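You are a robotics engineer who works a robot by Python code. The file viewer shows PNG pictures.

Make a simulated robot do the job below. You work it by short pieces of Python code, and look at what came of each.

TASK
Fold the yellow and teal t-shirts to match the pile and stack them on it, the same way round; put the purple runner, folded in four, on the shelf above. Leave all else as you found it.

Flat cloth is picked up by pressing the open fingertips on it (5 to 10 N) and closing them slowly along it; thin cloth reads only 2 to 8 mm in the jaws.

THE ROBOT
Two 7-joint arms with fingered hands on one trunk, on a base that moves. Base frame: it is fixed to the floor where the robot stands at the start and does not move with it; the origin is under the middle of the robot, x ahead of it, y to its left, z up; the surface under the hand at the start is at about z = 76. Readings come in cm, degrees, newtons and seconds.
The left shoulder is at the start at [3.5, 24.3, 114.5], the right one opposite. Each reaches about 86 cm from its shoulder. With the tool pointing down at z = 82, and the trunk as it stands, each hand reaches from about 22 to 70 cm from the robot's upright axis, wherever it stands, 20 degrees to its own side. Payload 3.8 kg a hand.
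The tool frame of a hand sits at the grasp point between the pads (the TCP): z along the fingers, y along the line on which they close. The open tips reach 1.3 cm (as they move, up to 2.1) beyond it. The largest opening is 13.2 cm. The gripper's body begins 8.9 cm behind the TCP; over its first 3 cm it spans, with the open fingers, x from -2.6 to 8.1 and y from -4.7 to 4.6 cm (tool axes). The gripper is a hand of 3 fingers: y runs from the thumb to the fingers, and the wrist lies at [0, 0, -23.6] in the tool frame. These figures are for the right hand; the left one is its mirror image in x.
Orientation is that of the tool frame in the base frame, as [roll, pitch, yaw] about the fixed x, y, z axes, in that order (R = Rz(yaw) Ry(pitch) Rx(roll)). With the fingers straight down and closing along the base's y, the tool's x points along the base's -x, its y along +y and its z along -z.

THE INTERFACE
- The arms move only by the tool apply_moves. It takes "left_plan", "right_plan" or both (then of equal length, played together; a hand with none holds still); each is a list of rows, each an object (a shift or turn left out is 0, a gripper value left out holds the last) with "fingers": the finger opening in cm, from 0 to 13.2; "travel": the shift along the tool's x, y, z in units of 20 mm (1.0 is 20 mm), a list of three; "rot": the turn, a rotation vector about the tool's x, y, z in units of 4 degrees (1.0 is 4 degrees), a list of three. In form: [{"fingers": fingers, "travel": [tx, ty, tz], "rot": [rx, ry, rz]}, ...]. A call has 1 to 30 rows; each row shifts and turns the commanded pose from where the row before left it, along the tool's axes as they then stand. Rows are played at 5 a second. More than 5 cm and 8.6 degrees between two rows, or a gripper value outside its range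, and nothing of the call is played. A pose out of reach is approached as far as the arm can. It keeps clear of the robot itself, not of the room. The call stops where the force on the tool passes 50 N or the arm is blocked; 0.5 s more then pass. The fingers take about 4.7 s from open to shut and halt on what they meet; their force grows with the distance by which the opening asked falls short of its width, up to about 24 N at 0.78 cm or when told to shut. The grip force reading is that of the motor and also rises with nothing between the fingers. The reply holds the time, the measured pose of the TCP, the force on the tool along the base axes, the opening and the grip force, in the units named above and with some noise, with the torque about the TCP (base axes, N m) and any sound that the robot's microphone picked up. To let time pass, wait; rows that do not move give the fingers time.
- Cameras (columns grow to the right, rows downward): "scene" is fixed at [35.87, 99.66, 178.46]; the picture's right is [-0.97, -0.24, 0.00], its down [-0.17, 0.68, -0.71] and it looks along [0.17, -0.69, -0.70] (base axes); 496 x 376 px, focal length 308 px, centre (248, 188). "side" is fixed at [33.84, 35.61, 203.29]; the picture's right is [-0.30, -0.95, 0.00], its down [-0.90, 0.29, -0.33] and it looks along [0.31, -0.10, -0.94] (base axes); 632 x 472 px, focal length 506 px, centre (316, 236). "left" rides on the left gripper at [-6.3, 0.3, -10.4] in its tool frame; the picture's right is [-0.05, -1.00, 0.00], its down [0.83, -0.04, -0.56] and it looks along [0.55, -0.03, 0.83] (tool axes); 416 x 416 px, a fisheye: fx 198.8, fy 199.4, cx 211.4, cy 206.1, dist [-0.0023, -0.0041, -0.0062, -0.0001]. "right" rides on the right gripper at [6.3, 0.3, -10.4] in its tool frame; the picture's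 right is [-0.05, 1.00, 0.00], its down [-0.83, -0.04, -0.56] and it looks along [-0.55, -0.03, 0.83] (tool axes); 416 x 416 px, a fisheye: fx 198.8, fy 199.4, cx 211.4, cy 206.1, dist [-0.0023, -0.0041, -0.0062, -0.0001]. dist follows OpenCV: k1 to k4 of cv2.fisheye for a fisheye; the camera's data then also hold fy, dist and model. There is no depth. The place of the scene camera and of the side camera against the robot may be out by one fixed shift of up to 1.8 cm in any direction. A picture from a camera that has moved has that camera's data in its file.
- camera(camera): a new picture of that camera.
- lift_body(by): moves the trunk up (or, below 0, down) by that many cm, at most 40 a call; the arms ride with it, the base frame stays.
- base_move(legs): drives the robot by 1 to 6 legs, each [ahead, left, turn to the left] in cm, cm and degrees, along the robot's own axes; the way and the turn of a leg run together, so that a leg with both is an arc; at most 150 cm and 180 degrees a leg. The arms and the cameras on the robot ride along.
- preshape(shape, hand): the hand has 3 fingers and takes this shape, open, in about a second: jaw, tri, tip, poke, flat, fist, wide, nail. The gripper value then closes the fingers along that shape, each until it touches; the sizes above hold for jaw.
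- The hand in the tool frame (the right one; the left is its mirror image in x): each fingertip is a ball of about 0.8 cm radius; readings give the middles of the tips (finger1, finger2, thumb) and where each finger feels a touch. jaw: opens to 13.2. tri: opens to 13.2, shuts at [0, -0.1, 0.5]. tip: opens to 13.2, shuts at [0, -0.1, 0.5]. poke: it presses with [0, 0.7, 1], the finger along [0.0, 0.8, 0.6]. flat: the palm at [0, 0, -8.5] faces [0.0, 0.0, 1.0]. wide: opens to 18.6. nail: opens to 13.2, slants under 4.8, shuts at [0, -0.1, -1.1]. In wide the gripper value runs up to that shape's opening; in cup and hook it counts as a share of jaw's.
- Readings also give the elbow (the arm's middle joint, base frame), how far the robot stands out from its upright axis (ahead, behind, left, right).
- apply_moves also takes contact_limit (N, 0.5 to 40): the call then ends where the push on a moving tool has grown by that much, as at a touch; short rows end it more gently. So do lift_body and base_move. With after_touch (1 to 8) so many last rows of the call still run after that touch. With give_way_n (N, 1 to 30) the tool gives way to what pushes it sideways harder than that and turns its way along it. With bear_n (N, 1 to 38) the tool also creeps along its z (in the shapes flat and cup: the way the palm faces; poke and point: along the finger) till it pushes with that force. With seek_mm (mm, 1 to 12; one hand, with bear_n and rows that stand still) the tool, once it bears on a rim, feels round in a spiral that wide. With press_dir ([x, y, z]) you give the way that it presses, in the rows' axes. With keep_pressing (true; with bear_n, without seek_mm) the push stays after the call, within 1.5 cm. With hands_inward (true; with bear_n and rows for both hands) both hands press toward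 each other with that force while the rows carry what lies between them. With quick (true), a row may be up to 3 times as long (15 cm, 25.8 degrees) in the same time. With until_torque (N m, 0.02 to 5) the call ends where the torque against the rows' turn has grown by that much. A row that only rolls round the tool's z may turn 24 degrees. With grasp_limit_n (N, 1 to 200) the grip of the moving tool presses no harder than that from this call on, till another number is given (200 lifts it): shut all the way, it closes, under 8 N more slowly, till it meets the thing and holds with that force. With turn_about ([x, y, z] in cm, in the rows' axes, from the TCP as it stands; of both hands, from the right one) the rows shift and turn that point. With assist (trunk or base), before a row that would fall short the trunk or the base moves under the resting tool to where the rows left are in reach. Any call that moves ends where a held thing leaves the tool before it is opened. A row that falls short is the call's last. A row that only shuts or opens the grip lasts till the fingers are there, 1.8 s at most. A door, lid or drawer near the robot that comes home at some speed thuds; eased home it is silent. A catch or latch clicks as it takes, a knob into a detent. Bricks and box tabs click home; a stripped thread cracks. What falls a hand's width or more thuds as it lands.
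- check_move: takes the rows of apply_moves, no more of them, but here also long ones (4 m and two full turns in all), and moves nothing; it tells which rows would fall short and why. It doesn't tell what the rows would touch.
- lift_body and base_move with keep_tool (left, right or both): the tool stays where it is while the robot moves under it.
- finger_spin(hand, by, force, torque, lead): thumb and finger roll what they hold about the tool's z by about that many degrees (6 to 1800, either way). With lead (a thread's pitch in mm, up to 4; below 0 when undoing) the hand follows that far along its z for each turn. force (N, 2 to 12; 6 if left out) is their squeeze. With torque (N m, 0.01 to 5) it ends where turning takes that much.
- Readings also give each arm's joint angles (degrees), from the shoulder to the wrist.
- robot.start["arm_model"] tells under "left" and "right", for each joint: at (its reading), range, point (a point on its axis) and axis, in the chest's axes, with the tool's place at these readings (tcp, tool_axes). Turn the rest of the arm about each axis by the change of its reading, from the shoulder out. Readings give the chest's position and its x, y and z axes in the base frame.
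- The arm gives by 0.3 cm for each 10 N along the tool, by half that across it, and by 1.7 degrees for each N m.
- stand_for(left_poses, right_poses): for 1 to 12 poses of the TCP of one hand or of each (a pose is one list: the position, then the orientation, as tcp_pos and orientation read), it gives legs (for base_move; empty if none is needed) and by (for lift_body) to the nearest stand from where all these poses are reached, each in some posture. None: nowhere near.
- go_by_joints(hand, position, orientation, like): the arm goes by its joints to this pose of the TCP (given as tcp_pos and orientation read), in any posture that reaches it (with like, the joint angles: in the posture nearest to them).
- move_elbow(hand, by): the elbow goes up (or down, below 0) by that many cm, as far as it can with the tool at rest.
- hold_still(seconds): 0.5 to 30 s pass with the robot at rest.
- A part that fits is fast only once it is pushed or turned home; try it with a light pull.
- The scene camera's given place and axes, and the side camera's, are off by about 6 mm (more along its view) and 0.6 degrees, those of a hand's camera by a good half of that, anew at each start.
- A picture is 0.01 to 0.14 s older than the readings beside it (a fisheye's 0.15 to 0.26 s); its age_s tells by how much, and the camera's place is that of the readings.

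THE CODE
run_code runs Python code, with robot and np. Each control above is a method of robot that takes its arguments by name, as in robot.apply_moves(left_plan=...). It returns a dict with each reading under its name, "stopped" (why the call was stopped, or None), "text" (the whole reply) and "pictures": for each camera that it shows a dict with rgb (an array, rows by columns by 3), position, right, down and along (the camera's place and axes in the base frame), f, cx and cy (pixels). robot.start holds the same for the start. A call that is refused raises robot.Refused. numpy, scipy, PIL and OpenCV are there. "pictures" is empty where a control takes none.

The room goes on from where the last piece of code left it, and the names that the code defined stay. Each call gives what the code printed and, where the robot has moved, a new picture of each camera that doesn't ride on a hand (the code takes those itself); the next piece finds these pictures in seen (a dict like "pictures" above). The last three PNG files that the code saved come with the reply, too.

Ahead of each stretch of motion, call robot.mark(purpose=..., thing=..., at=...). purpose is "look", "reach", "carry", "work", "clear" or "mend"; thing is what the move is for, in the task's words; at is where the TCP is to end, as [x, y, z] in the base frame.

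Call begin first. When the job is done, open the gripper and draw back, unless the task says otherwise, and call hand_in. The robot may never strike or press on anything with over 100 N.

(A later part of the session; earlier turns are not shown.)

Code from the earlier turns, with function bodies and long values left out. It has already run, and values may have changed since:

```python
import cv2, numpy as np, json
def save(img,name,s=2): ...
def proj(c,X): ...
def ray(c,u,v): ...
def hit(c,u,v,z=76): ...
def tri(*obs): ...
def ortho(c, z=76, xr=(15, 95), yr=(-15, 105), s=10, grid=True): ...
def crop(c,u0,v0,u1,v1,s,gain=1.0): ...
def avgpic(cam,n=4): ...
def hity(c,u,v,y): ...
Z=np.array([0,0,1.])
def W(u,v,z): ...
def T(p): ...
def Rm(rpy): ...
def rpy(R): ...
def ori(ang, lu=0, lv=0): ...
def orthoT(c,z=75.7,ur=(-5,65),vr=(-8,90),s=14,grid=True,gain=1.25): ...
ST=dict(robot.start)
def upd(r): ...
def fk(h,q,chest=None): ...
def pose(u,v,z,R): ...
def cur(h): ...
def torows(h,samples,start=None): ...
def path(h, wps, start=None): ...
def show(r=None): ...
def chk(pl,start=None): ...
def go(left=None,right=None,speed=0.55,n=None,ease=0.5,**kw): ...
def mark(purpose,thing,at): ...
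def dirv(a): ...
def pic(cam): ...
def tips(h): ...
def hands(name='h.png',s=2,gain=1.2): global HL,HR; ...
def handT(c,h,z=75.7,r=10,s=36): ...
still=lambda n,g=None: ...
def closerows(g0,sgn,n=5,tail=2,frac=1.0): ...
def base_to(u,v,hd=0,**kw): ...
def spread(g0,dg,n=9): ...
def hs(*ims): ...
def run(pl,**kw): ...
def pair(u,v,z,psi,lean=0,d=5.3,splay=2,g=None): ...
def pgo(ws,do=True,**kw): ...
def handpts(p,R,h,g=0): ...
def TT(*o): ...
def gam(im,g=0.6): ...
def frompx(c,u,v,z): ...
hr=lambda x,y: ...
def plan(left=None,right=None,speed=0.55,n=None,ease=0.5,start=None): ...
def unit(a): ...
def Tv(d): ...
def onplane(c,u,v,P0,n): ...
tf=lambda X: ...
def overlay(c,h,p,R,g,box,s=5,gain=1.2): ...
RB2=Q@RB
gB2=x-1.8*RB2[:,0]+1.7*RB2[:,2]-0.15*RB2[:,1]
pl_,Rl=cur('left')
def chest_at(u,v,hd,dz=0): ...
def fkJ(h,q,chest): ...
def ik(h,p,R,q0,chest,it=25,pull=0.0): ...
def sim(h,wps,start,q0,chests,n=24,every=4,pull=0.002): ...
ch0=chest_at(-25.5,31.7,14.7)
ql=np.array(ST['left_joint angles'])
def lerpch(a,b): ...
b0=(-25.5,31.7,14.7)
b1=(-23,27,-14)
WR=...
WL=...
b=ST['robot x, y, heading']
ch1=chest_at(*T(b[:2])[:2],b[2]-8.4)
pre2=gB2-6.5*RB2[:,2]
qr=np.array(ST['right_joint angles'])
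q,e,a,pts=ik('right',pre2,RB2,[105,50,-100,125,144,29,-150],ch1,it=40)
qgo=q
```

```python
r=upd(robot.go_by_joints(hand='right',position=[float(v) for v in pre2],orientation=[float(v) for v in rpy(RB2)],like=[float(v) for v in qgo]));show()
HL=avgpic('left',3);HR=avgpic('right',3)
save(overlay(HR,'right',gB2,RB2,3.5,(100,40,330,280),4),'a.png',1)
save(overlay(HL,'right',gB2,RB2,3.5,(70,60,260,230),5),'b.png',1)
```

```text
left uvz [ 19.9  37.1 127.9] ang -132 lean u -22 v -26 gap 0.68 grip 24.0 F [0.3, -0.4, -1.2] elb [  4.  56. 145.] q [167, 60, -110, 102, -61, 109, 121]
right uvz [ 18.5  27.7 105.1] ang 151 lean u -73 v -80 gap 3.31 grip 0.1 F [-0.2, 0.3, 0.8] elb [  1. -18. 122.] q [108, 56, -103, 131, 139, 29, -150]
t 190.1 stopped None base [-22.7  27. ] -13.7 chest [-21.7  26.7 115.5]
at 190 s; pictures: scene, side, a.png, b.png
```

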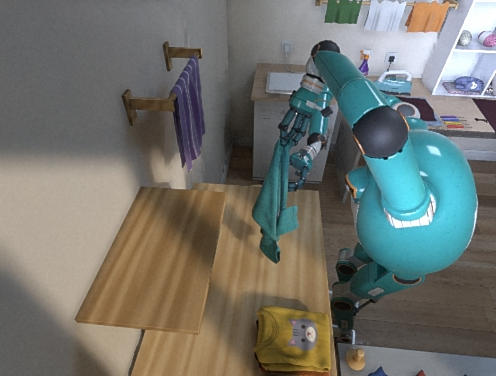

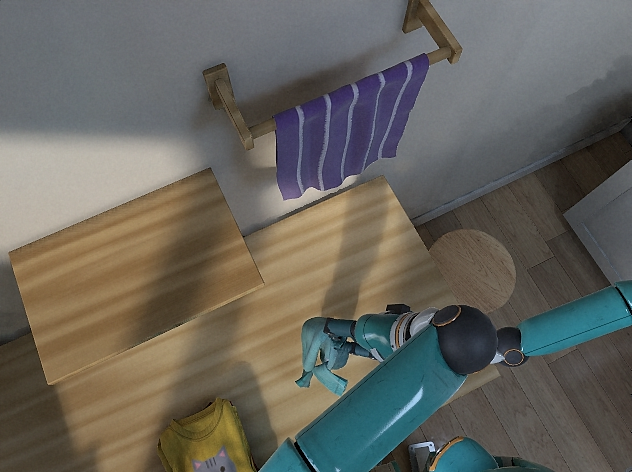

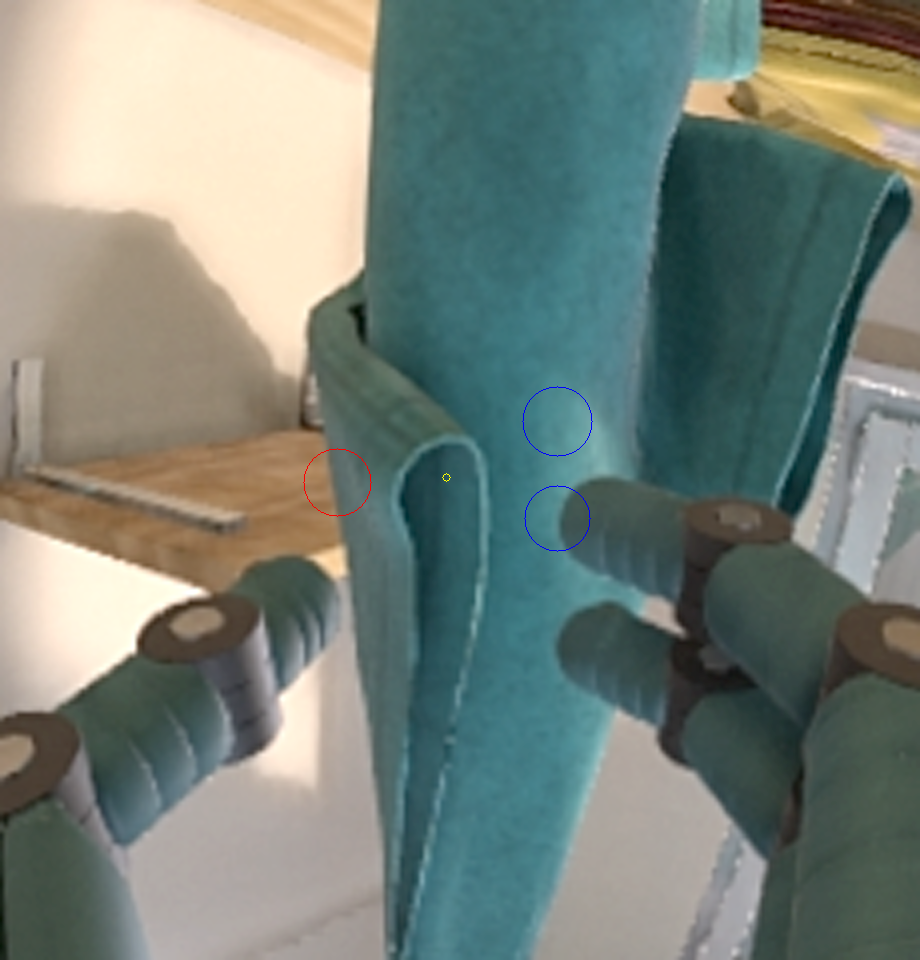

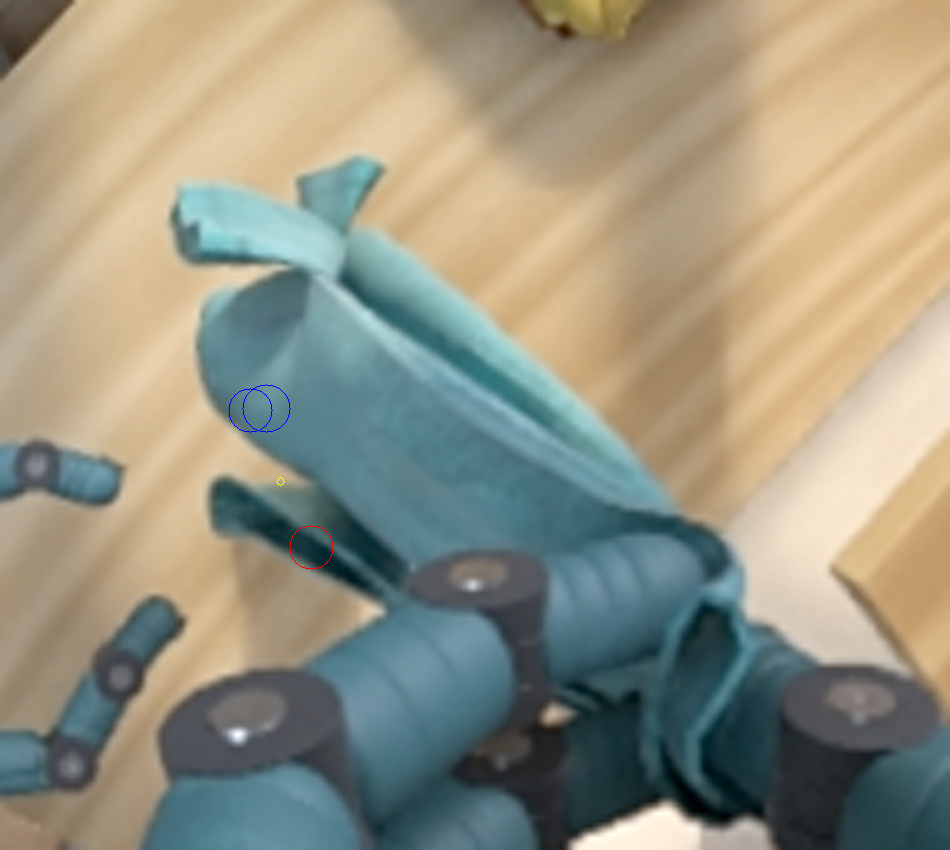

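```python
gB2=gB2-0.35*RB2[:,1]-0.15*RB2[:,2]
r=go(None,[(gB2,RB2,3.3)],n=6,ease=0.8)
HR=pic('right');a=gam(crop(HR,100,80,330,280,4,1.2),0.75)
r=upd(robot.apply_moves(right_plan=[{'fingers':float(g)} for g in (2.7,2.1,1.5,0.9,0.3,0,0,0)]));show()
HR=pic('right');save(hs(a,gam(crop(HR,100,80,330,280,4,1.2),0.75)),'a.png',1)
print(np.linalg.norm(cur('left')[0]-cur('right')[0]))
```

```text
left uvz [ 20.   37.1 127.9] ang -132 lean u -22 v -26 gap 0.68 grip 23.9 F [0.2, -0.6, -1.3] elb [  4.  56. 145.] q [167, 60, -110, 102, -61, 109, 121]
right uvz [ 21.9  33.  104.2] ang 151 lean u -73 v -80 gap 0.76 grip 24.7 F [-0.3, 0.1, 0.7] elb [  5. -13. 123.] q [111, 44, -105, 121, 140, 32, -145]
t 194.2 stopped None base [-22.7  27. ] -13.7 chest [-21.7  26.7 115.6]
24.179402391291635
at 194 s; pictures: scene, side, a.png
```

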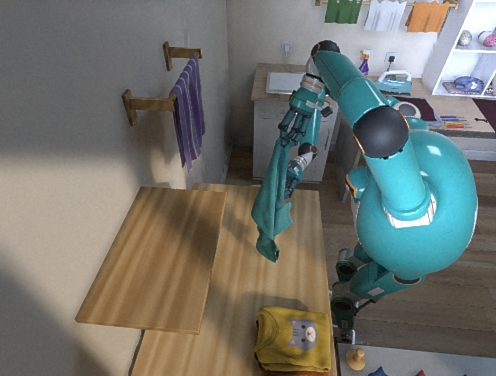

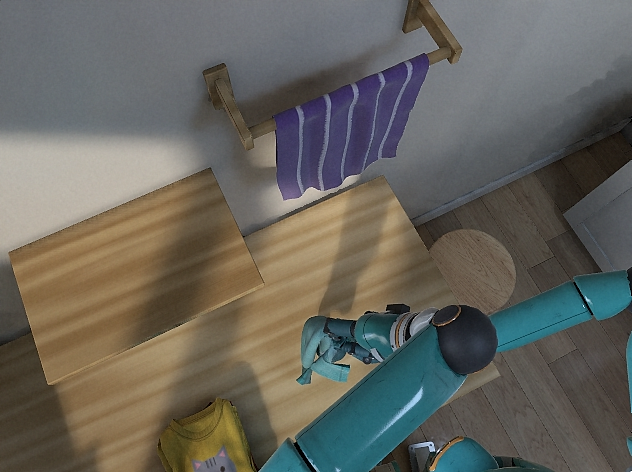

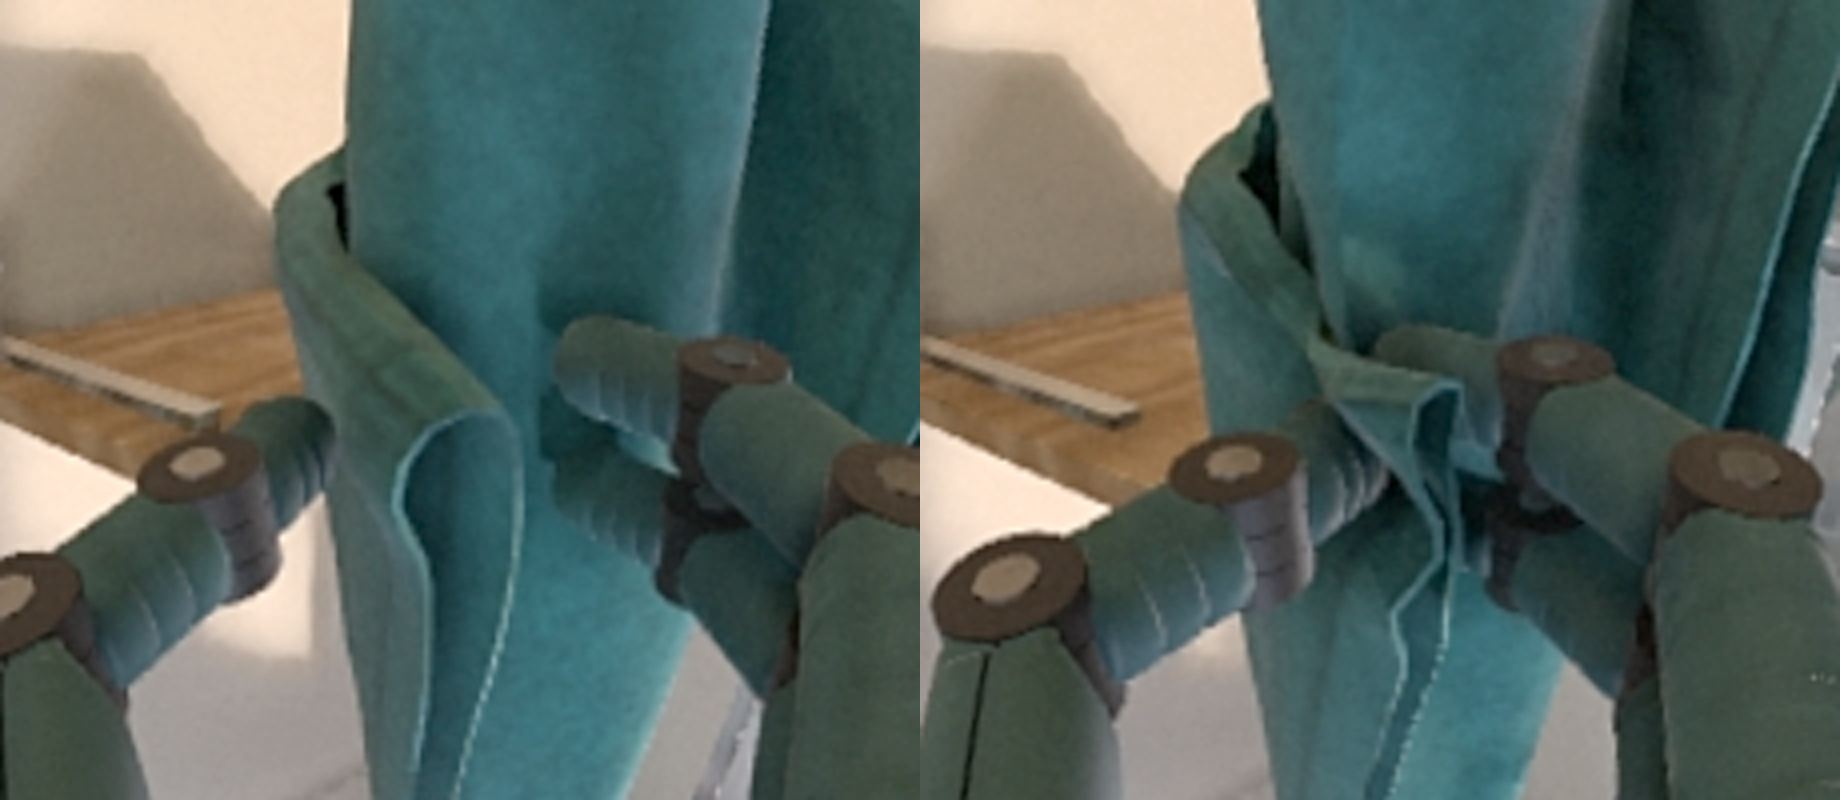

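```python
wl=[(W(21,41,124.5),ori(190,-24,-18)),(W(25,47,121.5),ori(142,-24,-14)),(W(30,45,120),ori(90,-22,-14))]
wr=[(W(21.5,25,109.5),ori(158,-42,-52)),(W(14,28,117),ori(130,-22,-34)),(W(6.2,45,120),ori(90,-3,-22))]
pl=plan(wl,wr,n=30,ease=0.6)
print(len(pl['left']),[round(float(np.linalg.norm(a[0]-b[0])),1) for a,b in zip(pl['left'],pl['right'])][::3]);chk(pl)
```

```text
30 [23.9, 22.9, 22.4, 21.8, 21.2, 22.0, 22.3, 21.5, 21.5, 22.8]
every row is in reach
left fingertips at the last pose, as now bent (base frame): [[52.6, 40.4, 120.3], [50.4, 40.1, 119.4], [51.6, 39.0, 119.9]]
right fingertips at the last pose, as now bent (base frame): [[26.6, 36.8, 119.9], [29.0, 37.1, 120.0], [28.0, 35.7, 119.7]]
at 195 s; pictures: scene, side
```

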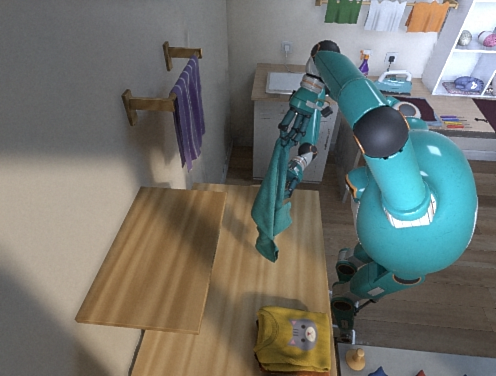

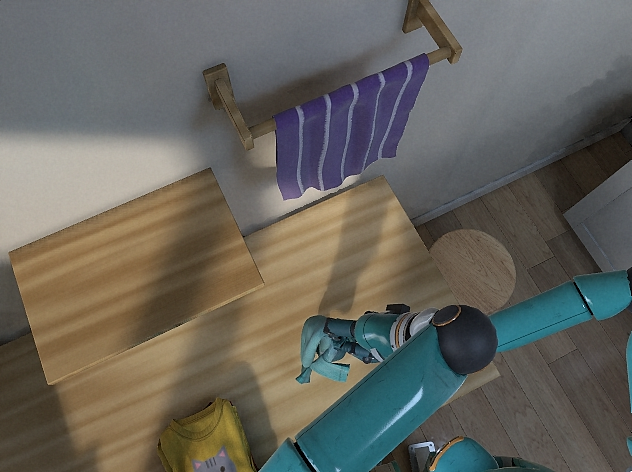

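```python
mark('work','teal t-shirt',W(30,45,120))
r=run(pl);r=upd(robot.hold_still(seconds=0.8));show();hands()
c=avgpic('scene',3);save(gam(crop(c,190,150,370,330,6,1.2),0.75),'a.png',1)
```

```text
left uvz [ 30.  45. 120.] ang 93 lean u -23 v -15 gap 0.68 grip 23.9 F [-0.5, -0.4, -0.7] elb [  7.  66. 137.] q [148, 79, -103, 107, -79, 99, -26]
right uvz [  6.2  45.1 120. ] ang 91 lean u -3 v -22 gap 0.58 grip 24.1 F [0.2, 0.1, 0.0] elb [ -2.   7. 142.] q [155, 22, -83, 86, 140, -63, -10]
t 202.6 stopped None base [-22.7  27. ] -13.7 chest [-21.7  26.7 115.5]
at 203 s; pictures: scene, side, h.png, a.png
```

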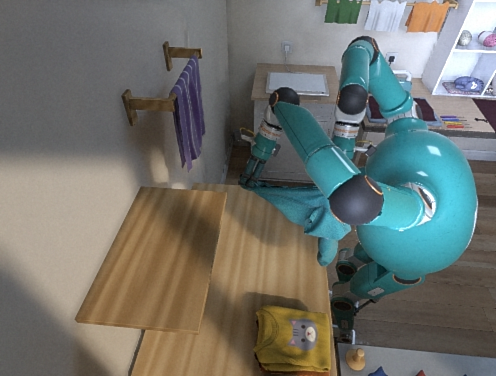

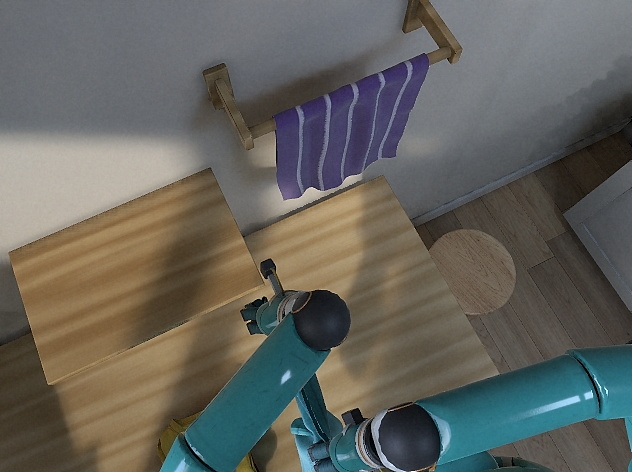

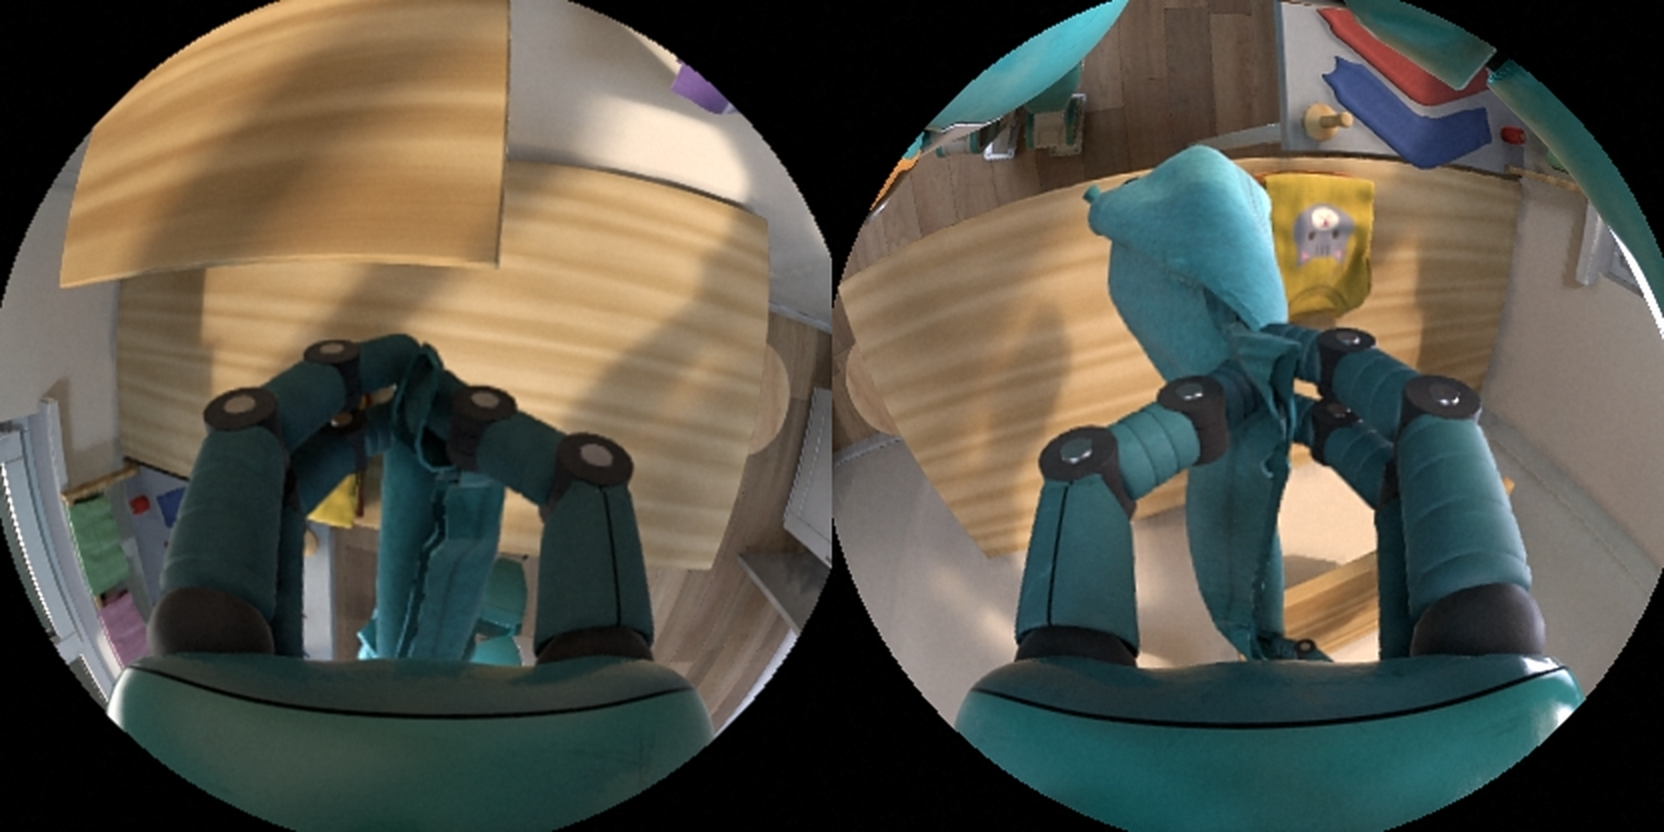

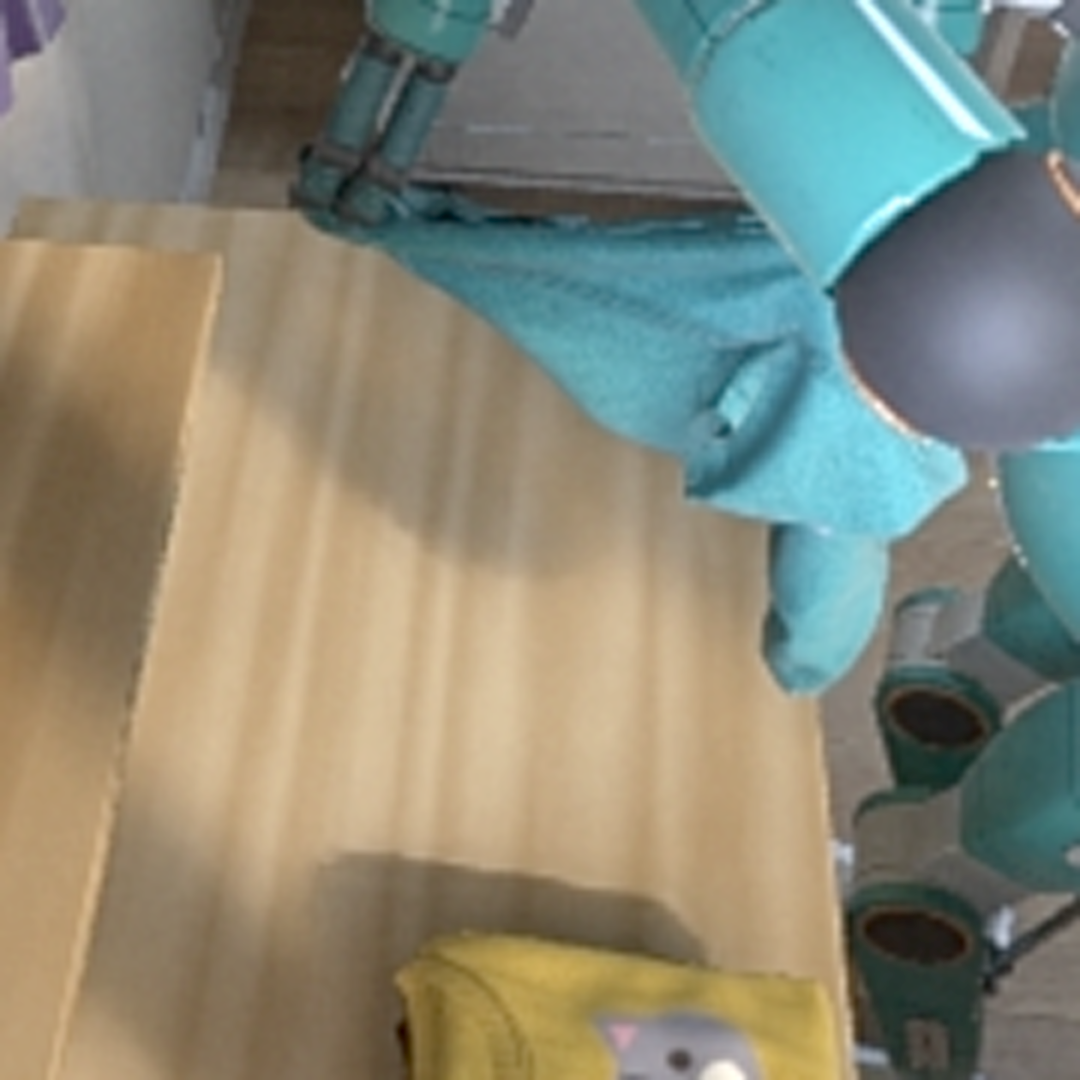

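```python
show()
S=avgpic('scene',3); D=avgpic('side',3)
hands()
print(S['rgb'].shape, D['rgb'].shape)
for c in (S,D):
    print([np.round(proj(c,W(*p)),0) for p in [(30,45,120),(6,45,120),(15,45,80)]])
save(S['rgb'],'s.png',2); save(D['rgb'],'d.png',2)
```

```text
left uvz [ 30.  45. 120.] ang 93 lean u -23 v -15 gap 0.68 grip 23.9 F [-0.5, -0.4, -0.7] elb [  7.  66. 137.] q [148, 79, -103, 107, -79, 99, -26]
right uvz [  6.2  45.1 120. ] ang 91 lean u -3 v -22 gap 0.58 grip 24.1 F [0.2, 0.1, 0.0] elb [ -2.   7. 142.] q [155, 22, -83, 86, 140, -63, -10]
t 202.6 stopped None base [-22.7  27. ] -13.7 chest [-21.7  26.7 115.5]
(376, 496, 3) (472, 632, 3)
[array([246., 182.]), array([334., 188.]), array([288., 265.])]
[array([261., 311.]), array([326., 453.]), array([305., 401.])]
at 204 s; pictures: h.png, s.png, d.png
```

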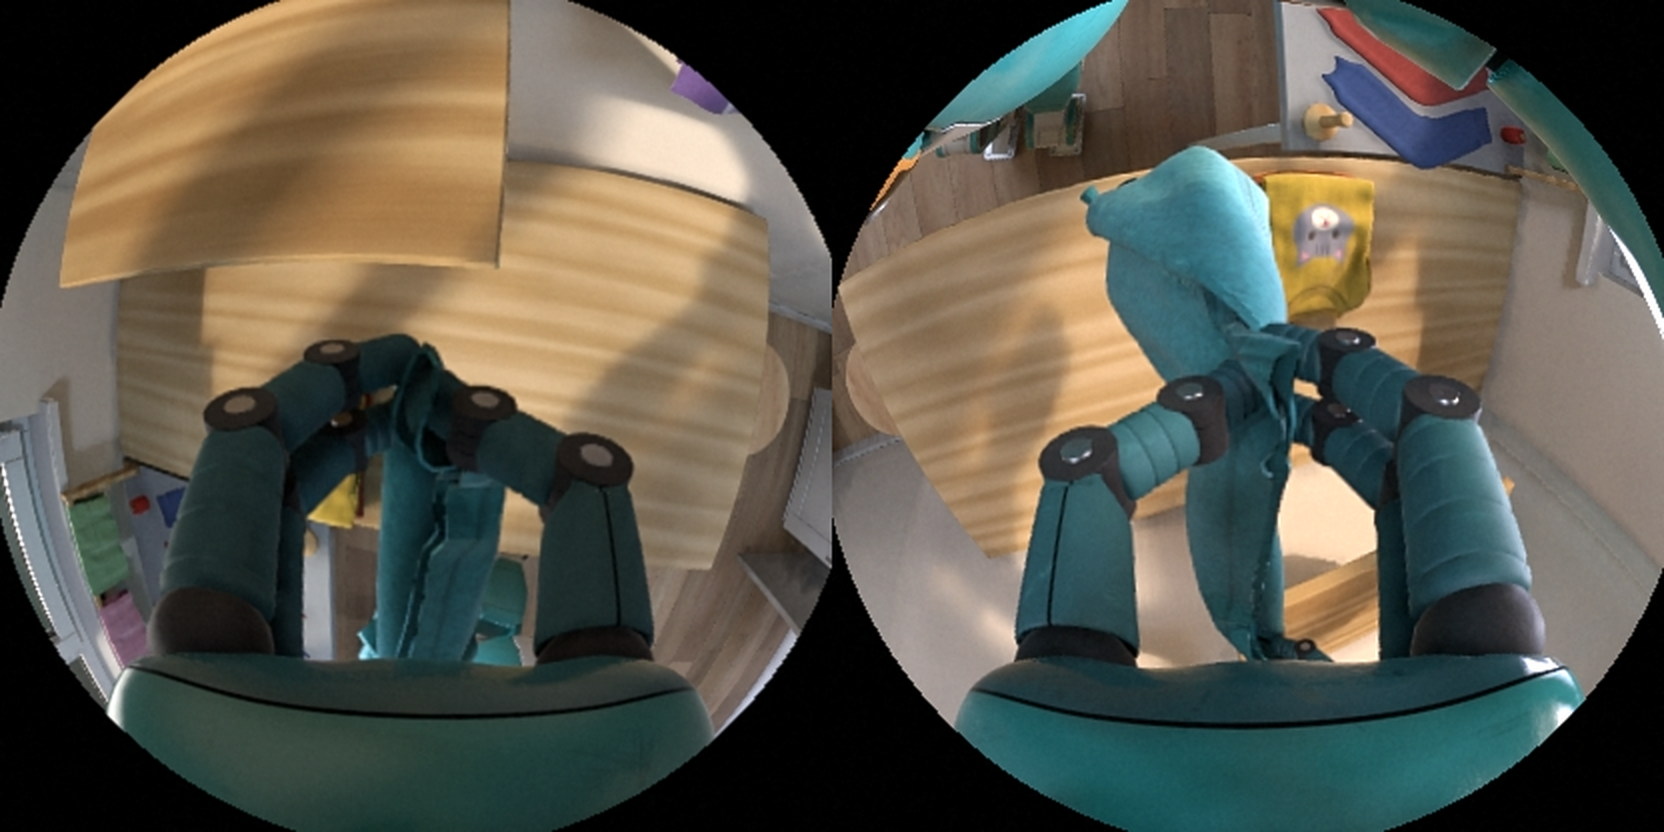

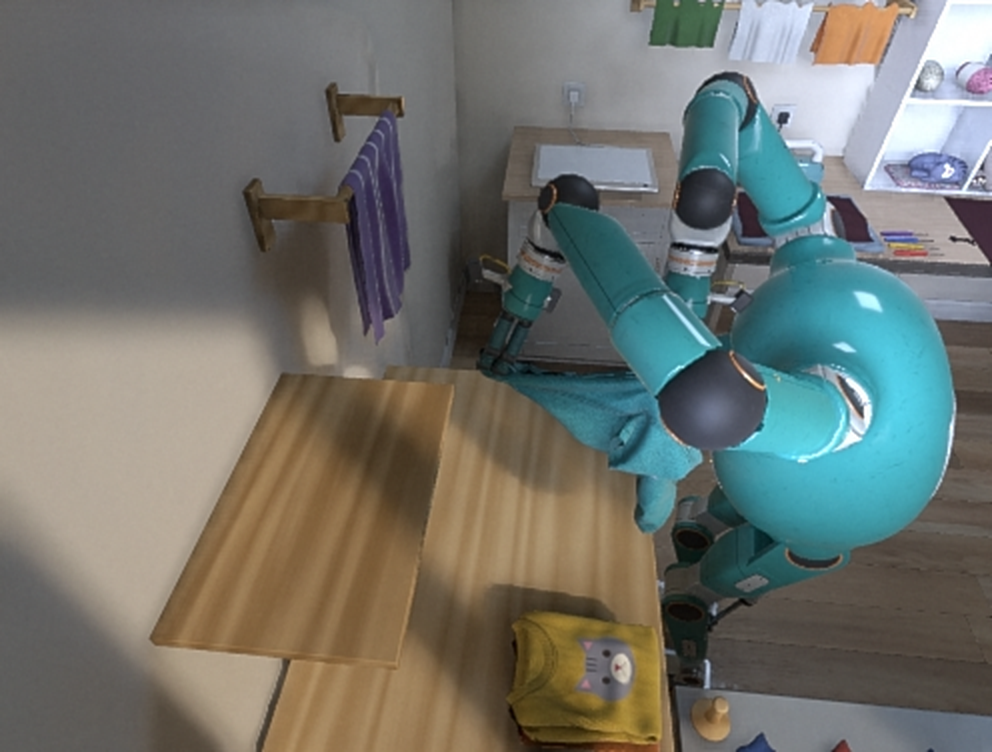

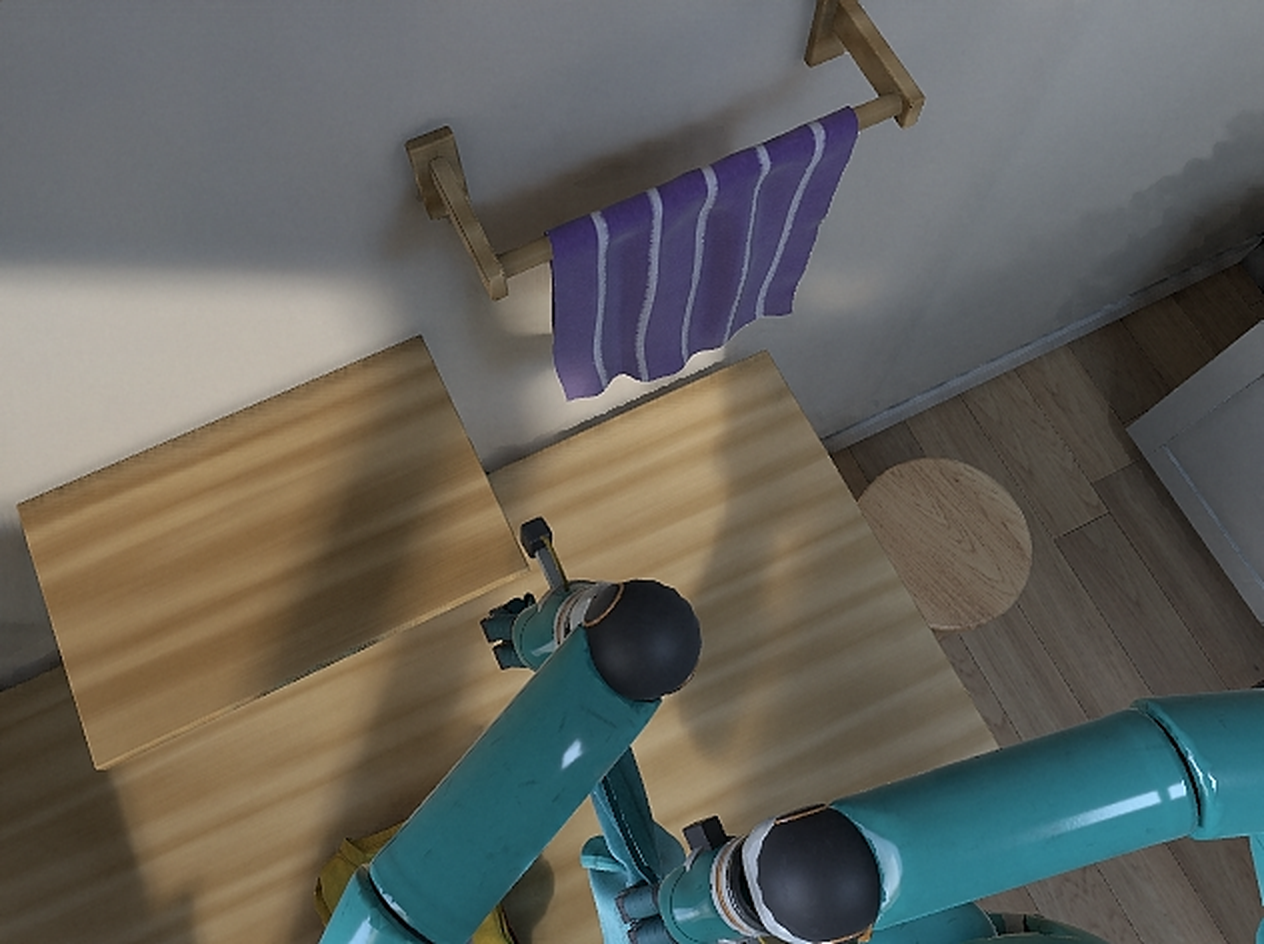

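```python
S=avgpic('scene',6)
save(gam(crop(S,230,160,380,290,8,1.0),0.8),'s.png',1)
R_=avgpic('right',5); L_=avgpic('left',5)
save(gam(crop(R_,110,60,320,340,5,1.0),0.7),'r.png',1)
save(gam(crop(L_,140,140,300,340,6,1.0),0.55),'l.png',1)
```

```text
at 204 s; pictures: s.png, r.png, l.png
```

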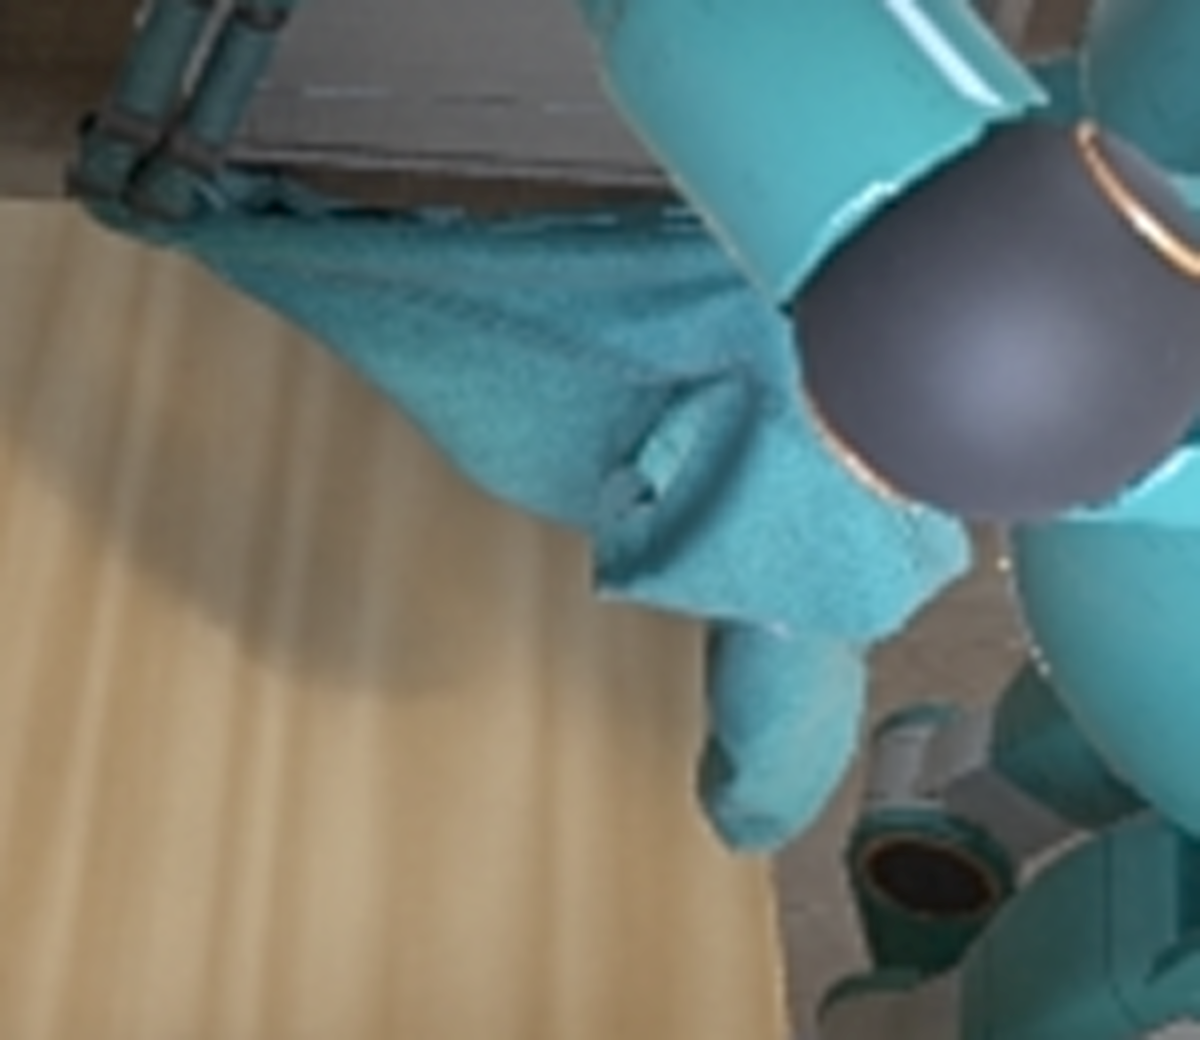

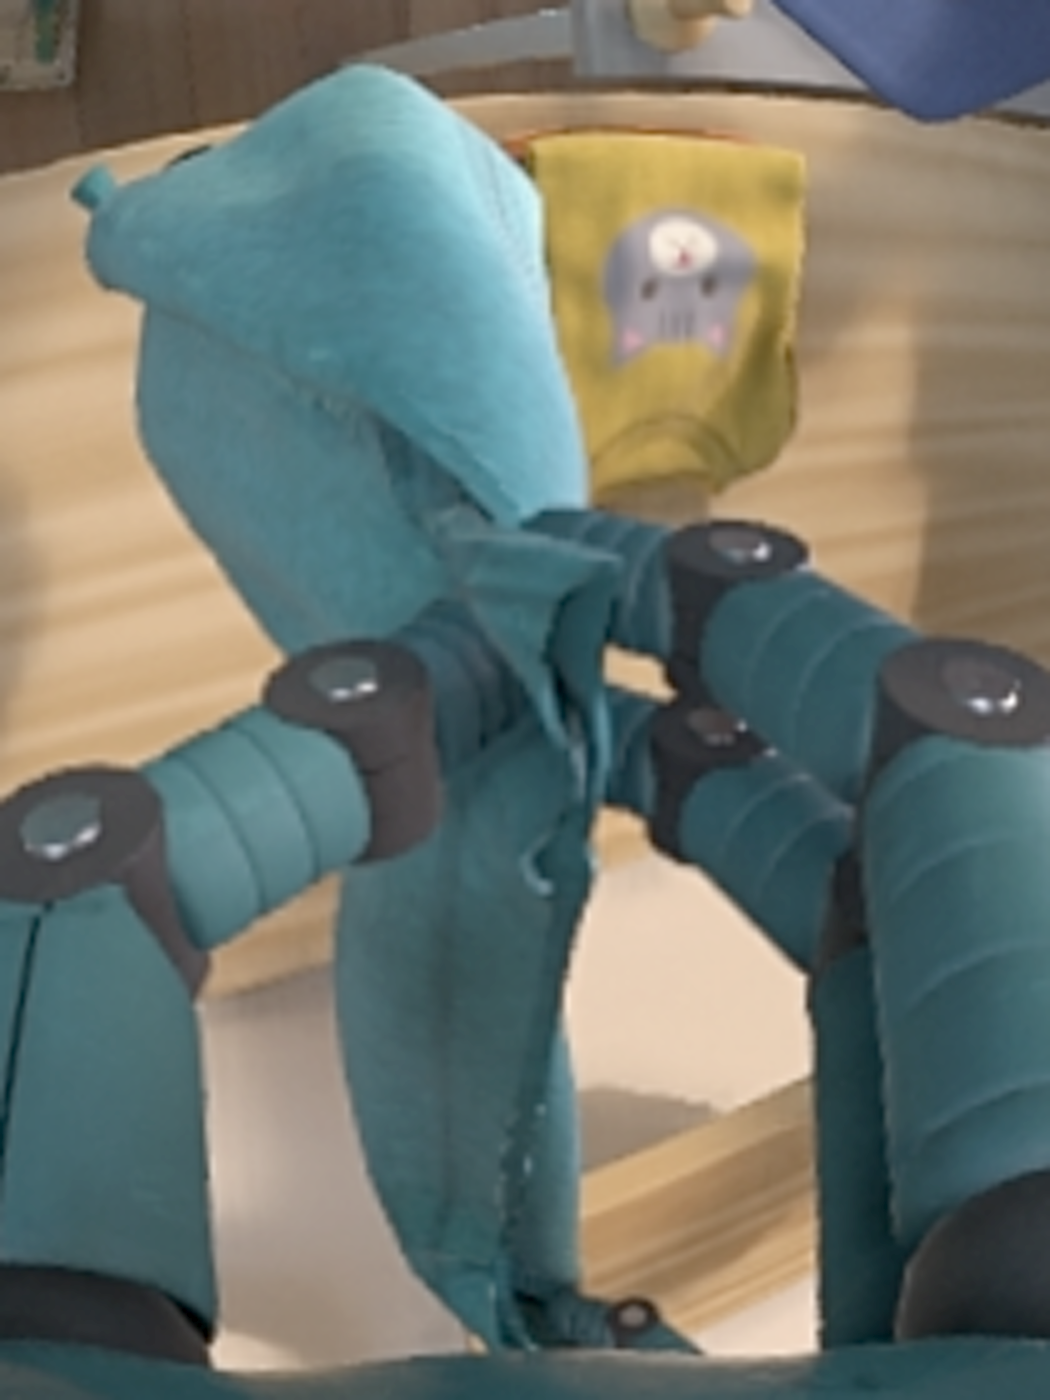

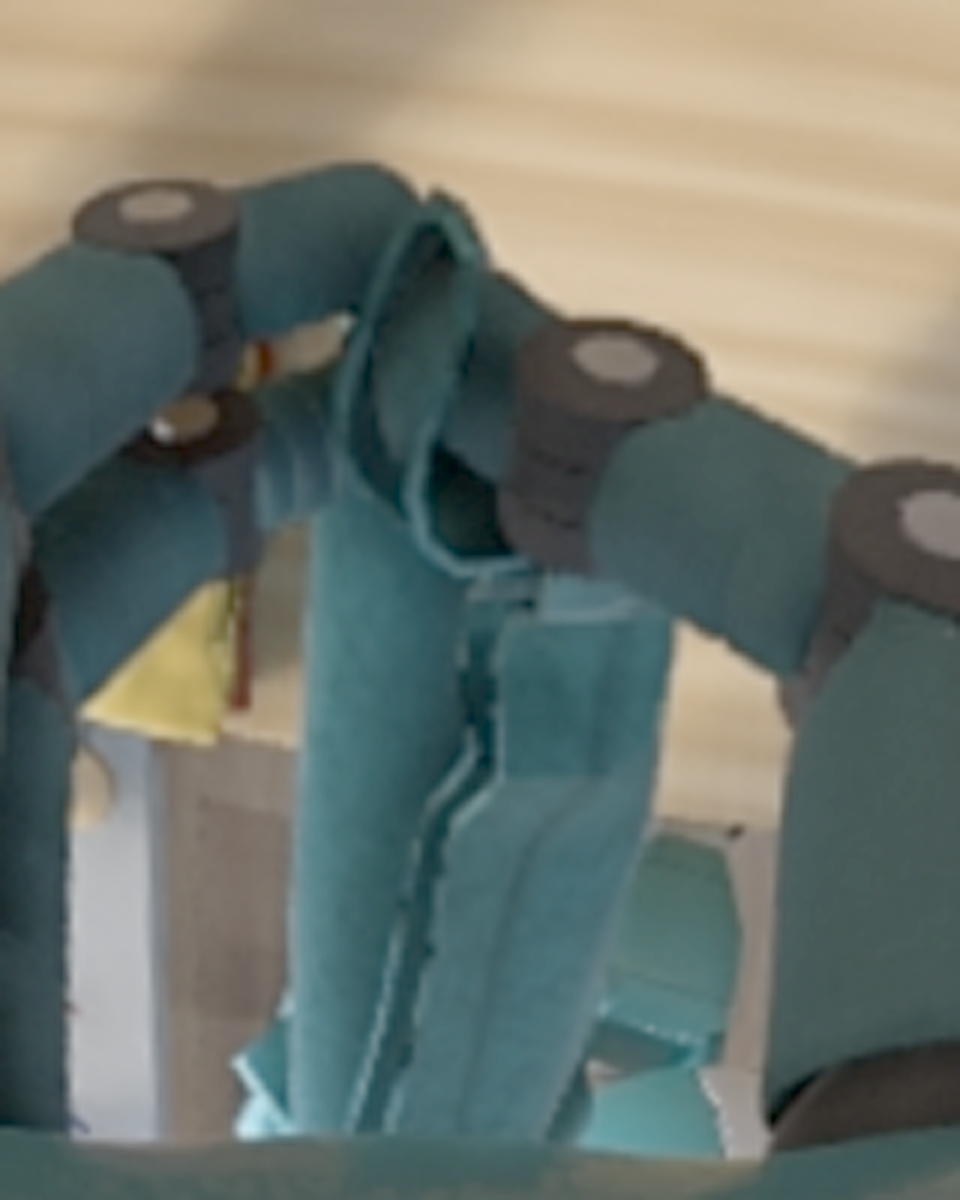

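```python
D=avgpic('side',5)
save(gam(crop(D,270,380,370,472,10,1.0),0.75),'d.png',1)
def epi(c1,uv,c2,ds):
    d=ray(c1,*uv)
    if isinstance(d,tuple): d=d[1]
    return [(np.round(T(np.array(c1['position'])+k*d),1).tolist(),np.round(proj(c2,np.array(c1['position'])+k*d),0).tolist()) for k in ds]
for uv in [(351,229),(324,266),(305,234),(323,207),(338,240)]:
    print(uv)
    for e in epi(S,uv,R_,[90,95,100,105,110,115,120]): print('   ',e)
```

```text
(351, 229)
    ([0.4, 51.6, 111.2], [236.0, 89.0])
    ([-0.9, 48.5, 107.5], [194.0, 78.0])
    ([-2.2, 45.4, 103.7], [160.0, 72.0])
    ([-3.4, 42.4, 100.0], [133.0, 69.0])
    ([-4.7, 39.3, 96.2], [112.0, 68.0])
    ([-6.0, 36.2, 92.5], [96.0, 68.0])
    ([-7.3, 33.2, 88.8], [83.0, 68.0])
(324, 266)
    ([7.0, 59.3, 103.8], [257.0, 127.0])
    ([6.1, 56.7, 99.6], [229.0, 118.0])
    ([5.2, 54.0, 95.5], [205.0, 111.0])
    ([4.3, 51.4, 91.3], [185.0, 105.0])
    ([3.4, 48.7, 87.2], [167.0, 101.0])
    ([2.5, 46.1, 83.0], [151.0, 98.0])
    ([1.6, 43.5, 78.9], [138.0, 96.0])
(305, 234)
    ([12.5, 52.0, 107.9], [227.0, 179.0])
    ([11.9, 48.9, 104.0], [196.0, 168.0])
    ([11.3, 45.9, 100.1], [170.0, 159.0])
    ([10.7, 42.9, 96.1], [148.0, 153.0])
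    ([10.1, 39.8, 92.2], [130.0, 147.0])
    ([9.5, 36.8, 88.3], [115.0, 143.0])
    ([8.9, 33.7, 84.4], [102.0, 139.0])
(323, 207)
    ([8.0, 46.3, 113.6], [199.0, 176.0])
    ([7.1, 43.0, 110.0], [156.0, 162.0])
    ([6.3, 39.6, 106.4], [123.0, 151.0])
    ([5.4, 36.3, 102.8], [99.0, 144.0])
    ([4.6, 32.9, 99.2], [80.0, 139.0])
    ([3.7, 29.5, 95.6], [66.0, 135.0])
    ([2.9, 26.2, 92.0], [55.0, 132.0])
(338, 240)
    ([3.6, 53.7, 108.5], [241.0, 113.0])
    ([2.5, 50.7, 104.7], [206.0, 103.0])
    ([1.4, 47.8, 100.8], [176.0, 95.0])
    ([0.3, 44.8, 96.9], [151.0, 91.0])
    ([-0.8, 41.9, 93.0], [131.0, 88.0])
    ([-1.9, 38.9, 89.1], [115.0, 86.0])
    ([-3.0, 36.0, 85.2], [102.0, 85.0])
at 204 s; pictures: d.png
```

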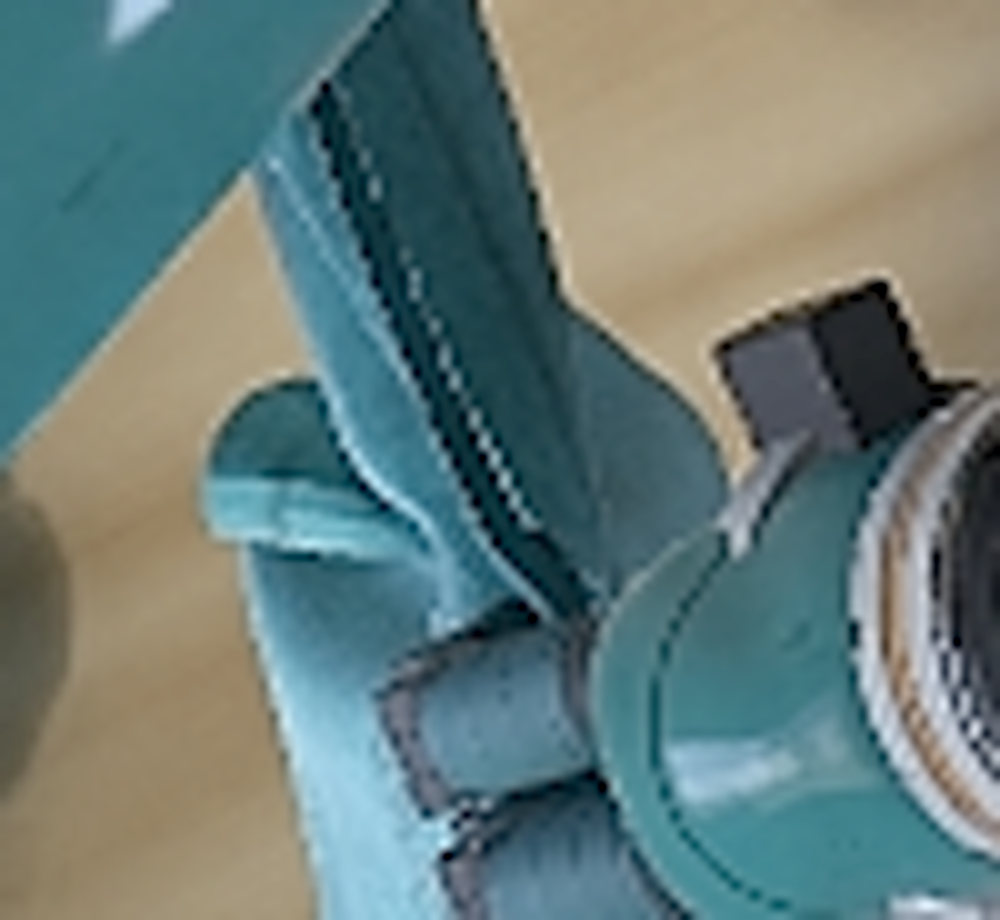

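```python
ch=chest_at(-20.5,16,-13.7)
qL=np.array([148,79,-103,107,-79,99,-26.]);qR=np.array([155,22,-83,86,140,-63,-10.])
for h,q in (('left',qL),('right',qR)):
    p,R=cur(h)
    q2,e,a,pts=ik(h,p,R,q,ch)
    print(h,q2.round(),round(e,2),round(a,1))
    u0=30 if h=='left' else 6.2
    lu=(-23,-20,-17,-15,-15) if h=='left' else (-3,-3,-3,-3,-3)
    wps=[(W(u0+du,v,z),ori(91,l,lv),None) for (du,v,z,lv),l in zip([(2,44.5,116,-20),(3.5,37,107,-22),(5,26,96,-25),(5,15,85.5,-28),(5,9,79.3,-28)],lu)]
    sim(h,wps,(p,R),q2,ch,n=24,every=4)
```

```text
left [ 152.   98. -104.  113.  -83.  104.  -37.] 0.0 0.0
  l 3 [ 33.  42. 112.] [142, 90, -109, 117, -91, 96, -27] err 0.0 0 elb [  8.  59. 132.] wr [ 24.  34. 133.]
  l 7 [ 34.  35. 105.] [134, 75, -110, 115, -91, 90, -15] err 0.0 0 elb [ 14.  53. 133.] wr [ 26.  27. 126.]
  l 11 [35. 29. 99.] [127, 60, -110, 107, -91, 87, -7] err 0.0 0 elb [ 19.  46. 130.] wr [ 28.  19. 119.]
  l 15 [35. 22. 92.] [120, 44, -110, 95, -91, 85, -3] err 0.0 0 elb [ 21.  38. 126.] wr [ 29.  12. 113.]
  l 19 [35. 15. 86.] [113, 28, -109, 78, -90, 85, -3] err 0.0 0 elb [ 22.  30. 120.] wr [ 29.   5. 106.]
  l 23 [35.  9. 79.] [106, 11, -110, 54, -91, 84, -9] err 0.0 0 elb [ 19.  22. 113.] wr [29. -2. 99.]
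right [161.   3. -79.  61. 141. -69.  -9.] 0.0 0.0
  r 3 [  9.  42. 112.] [153, 5, -83, 73, 134, -60, -8] err 0.0 0 elb [  2.   5. 137.] wr [  8.  34. 134.]
  r 7 [ 10.  35. 105.] [146, 15, -90, 95, 125, -47, -3] err 0.0 0 elb [  5.  -2. 136.] wr [  9.  26. 127.]
  r 11 [11. 29. 99.] [140, 22, -98, 109, 114, -35, 1] err 0.0 0 elb [  7.  -7. 134.] wr [ 10.  19. 120.]
  r 15 [11. 22. 92.] [135, 28, -109, 118, 98, -24, 7] err 0.0 0 elb [  8. -12. 132.] wr [ 10.  12. 114.]
  r 19 [11. 15. 86.] [125, 35, -119, 123, 75, -18, 16] err 0.0 0 elb [  8. -17. 128.] wr [ 10.   4. 107.]
  r 23 [11.  9. 79.] [113, 42, -123, 122, 63, -17, 11] err 0.0 0 elb [  8. -23. 122.] wr [ 10.  -2. 100.]
at 204 s; pictures: none, as the robot has not moved
```

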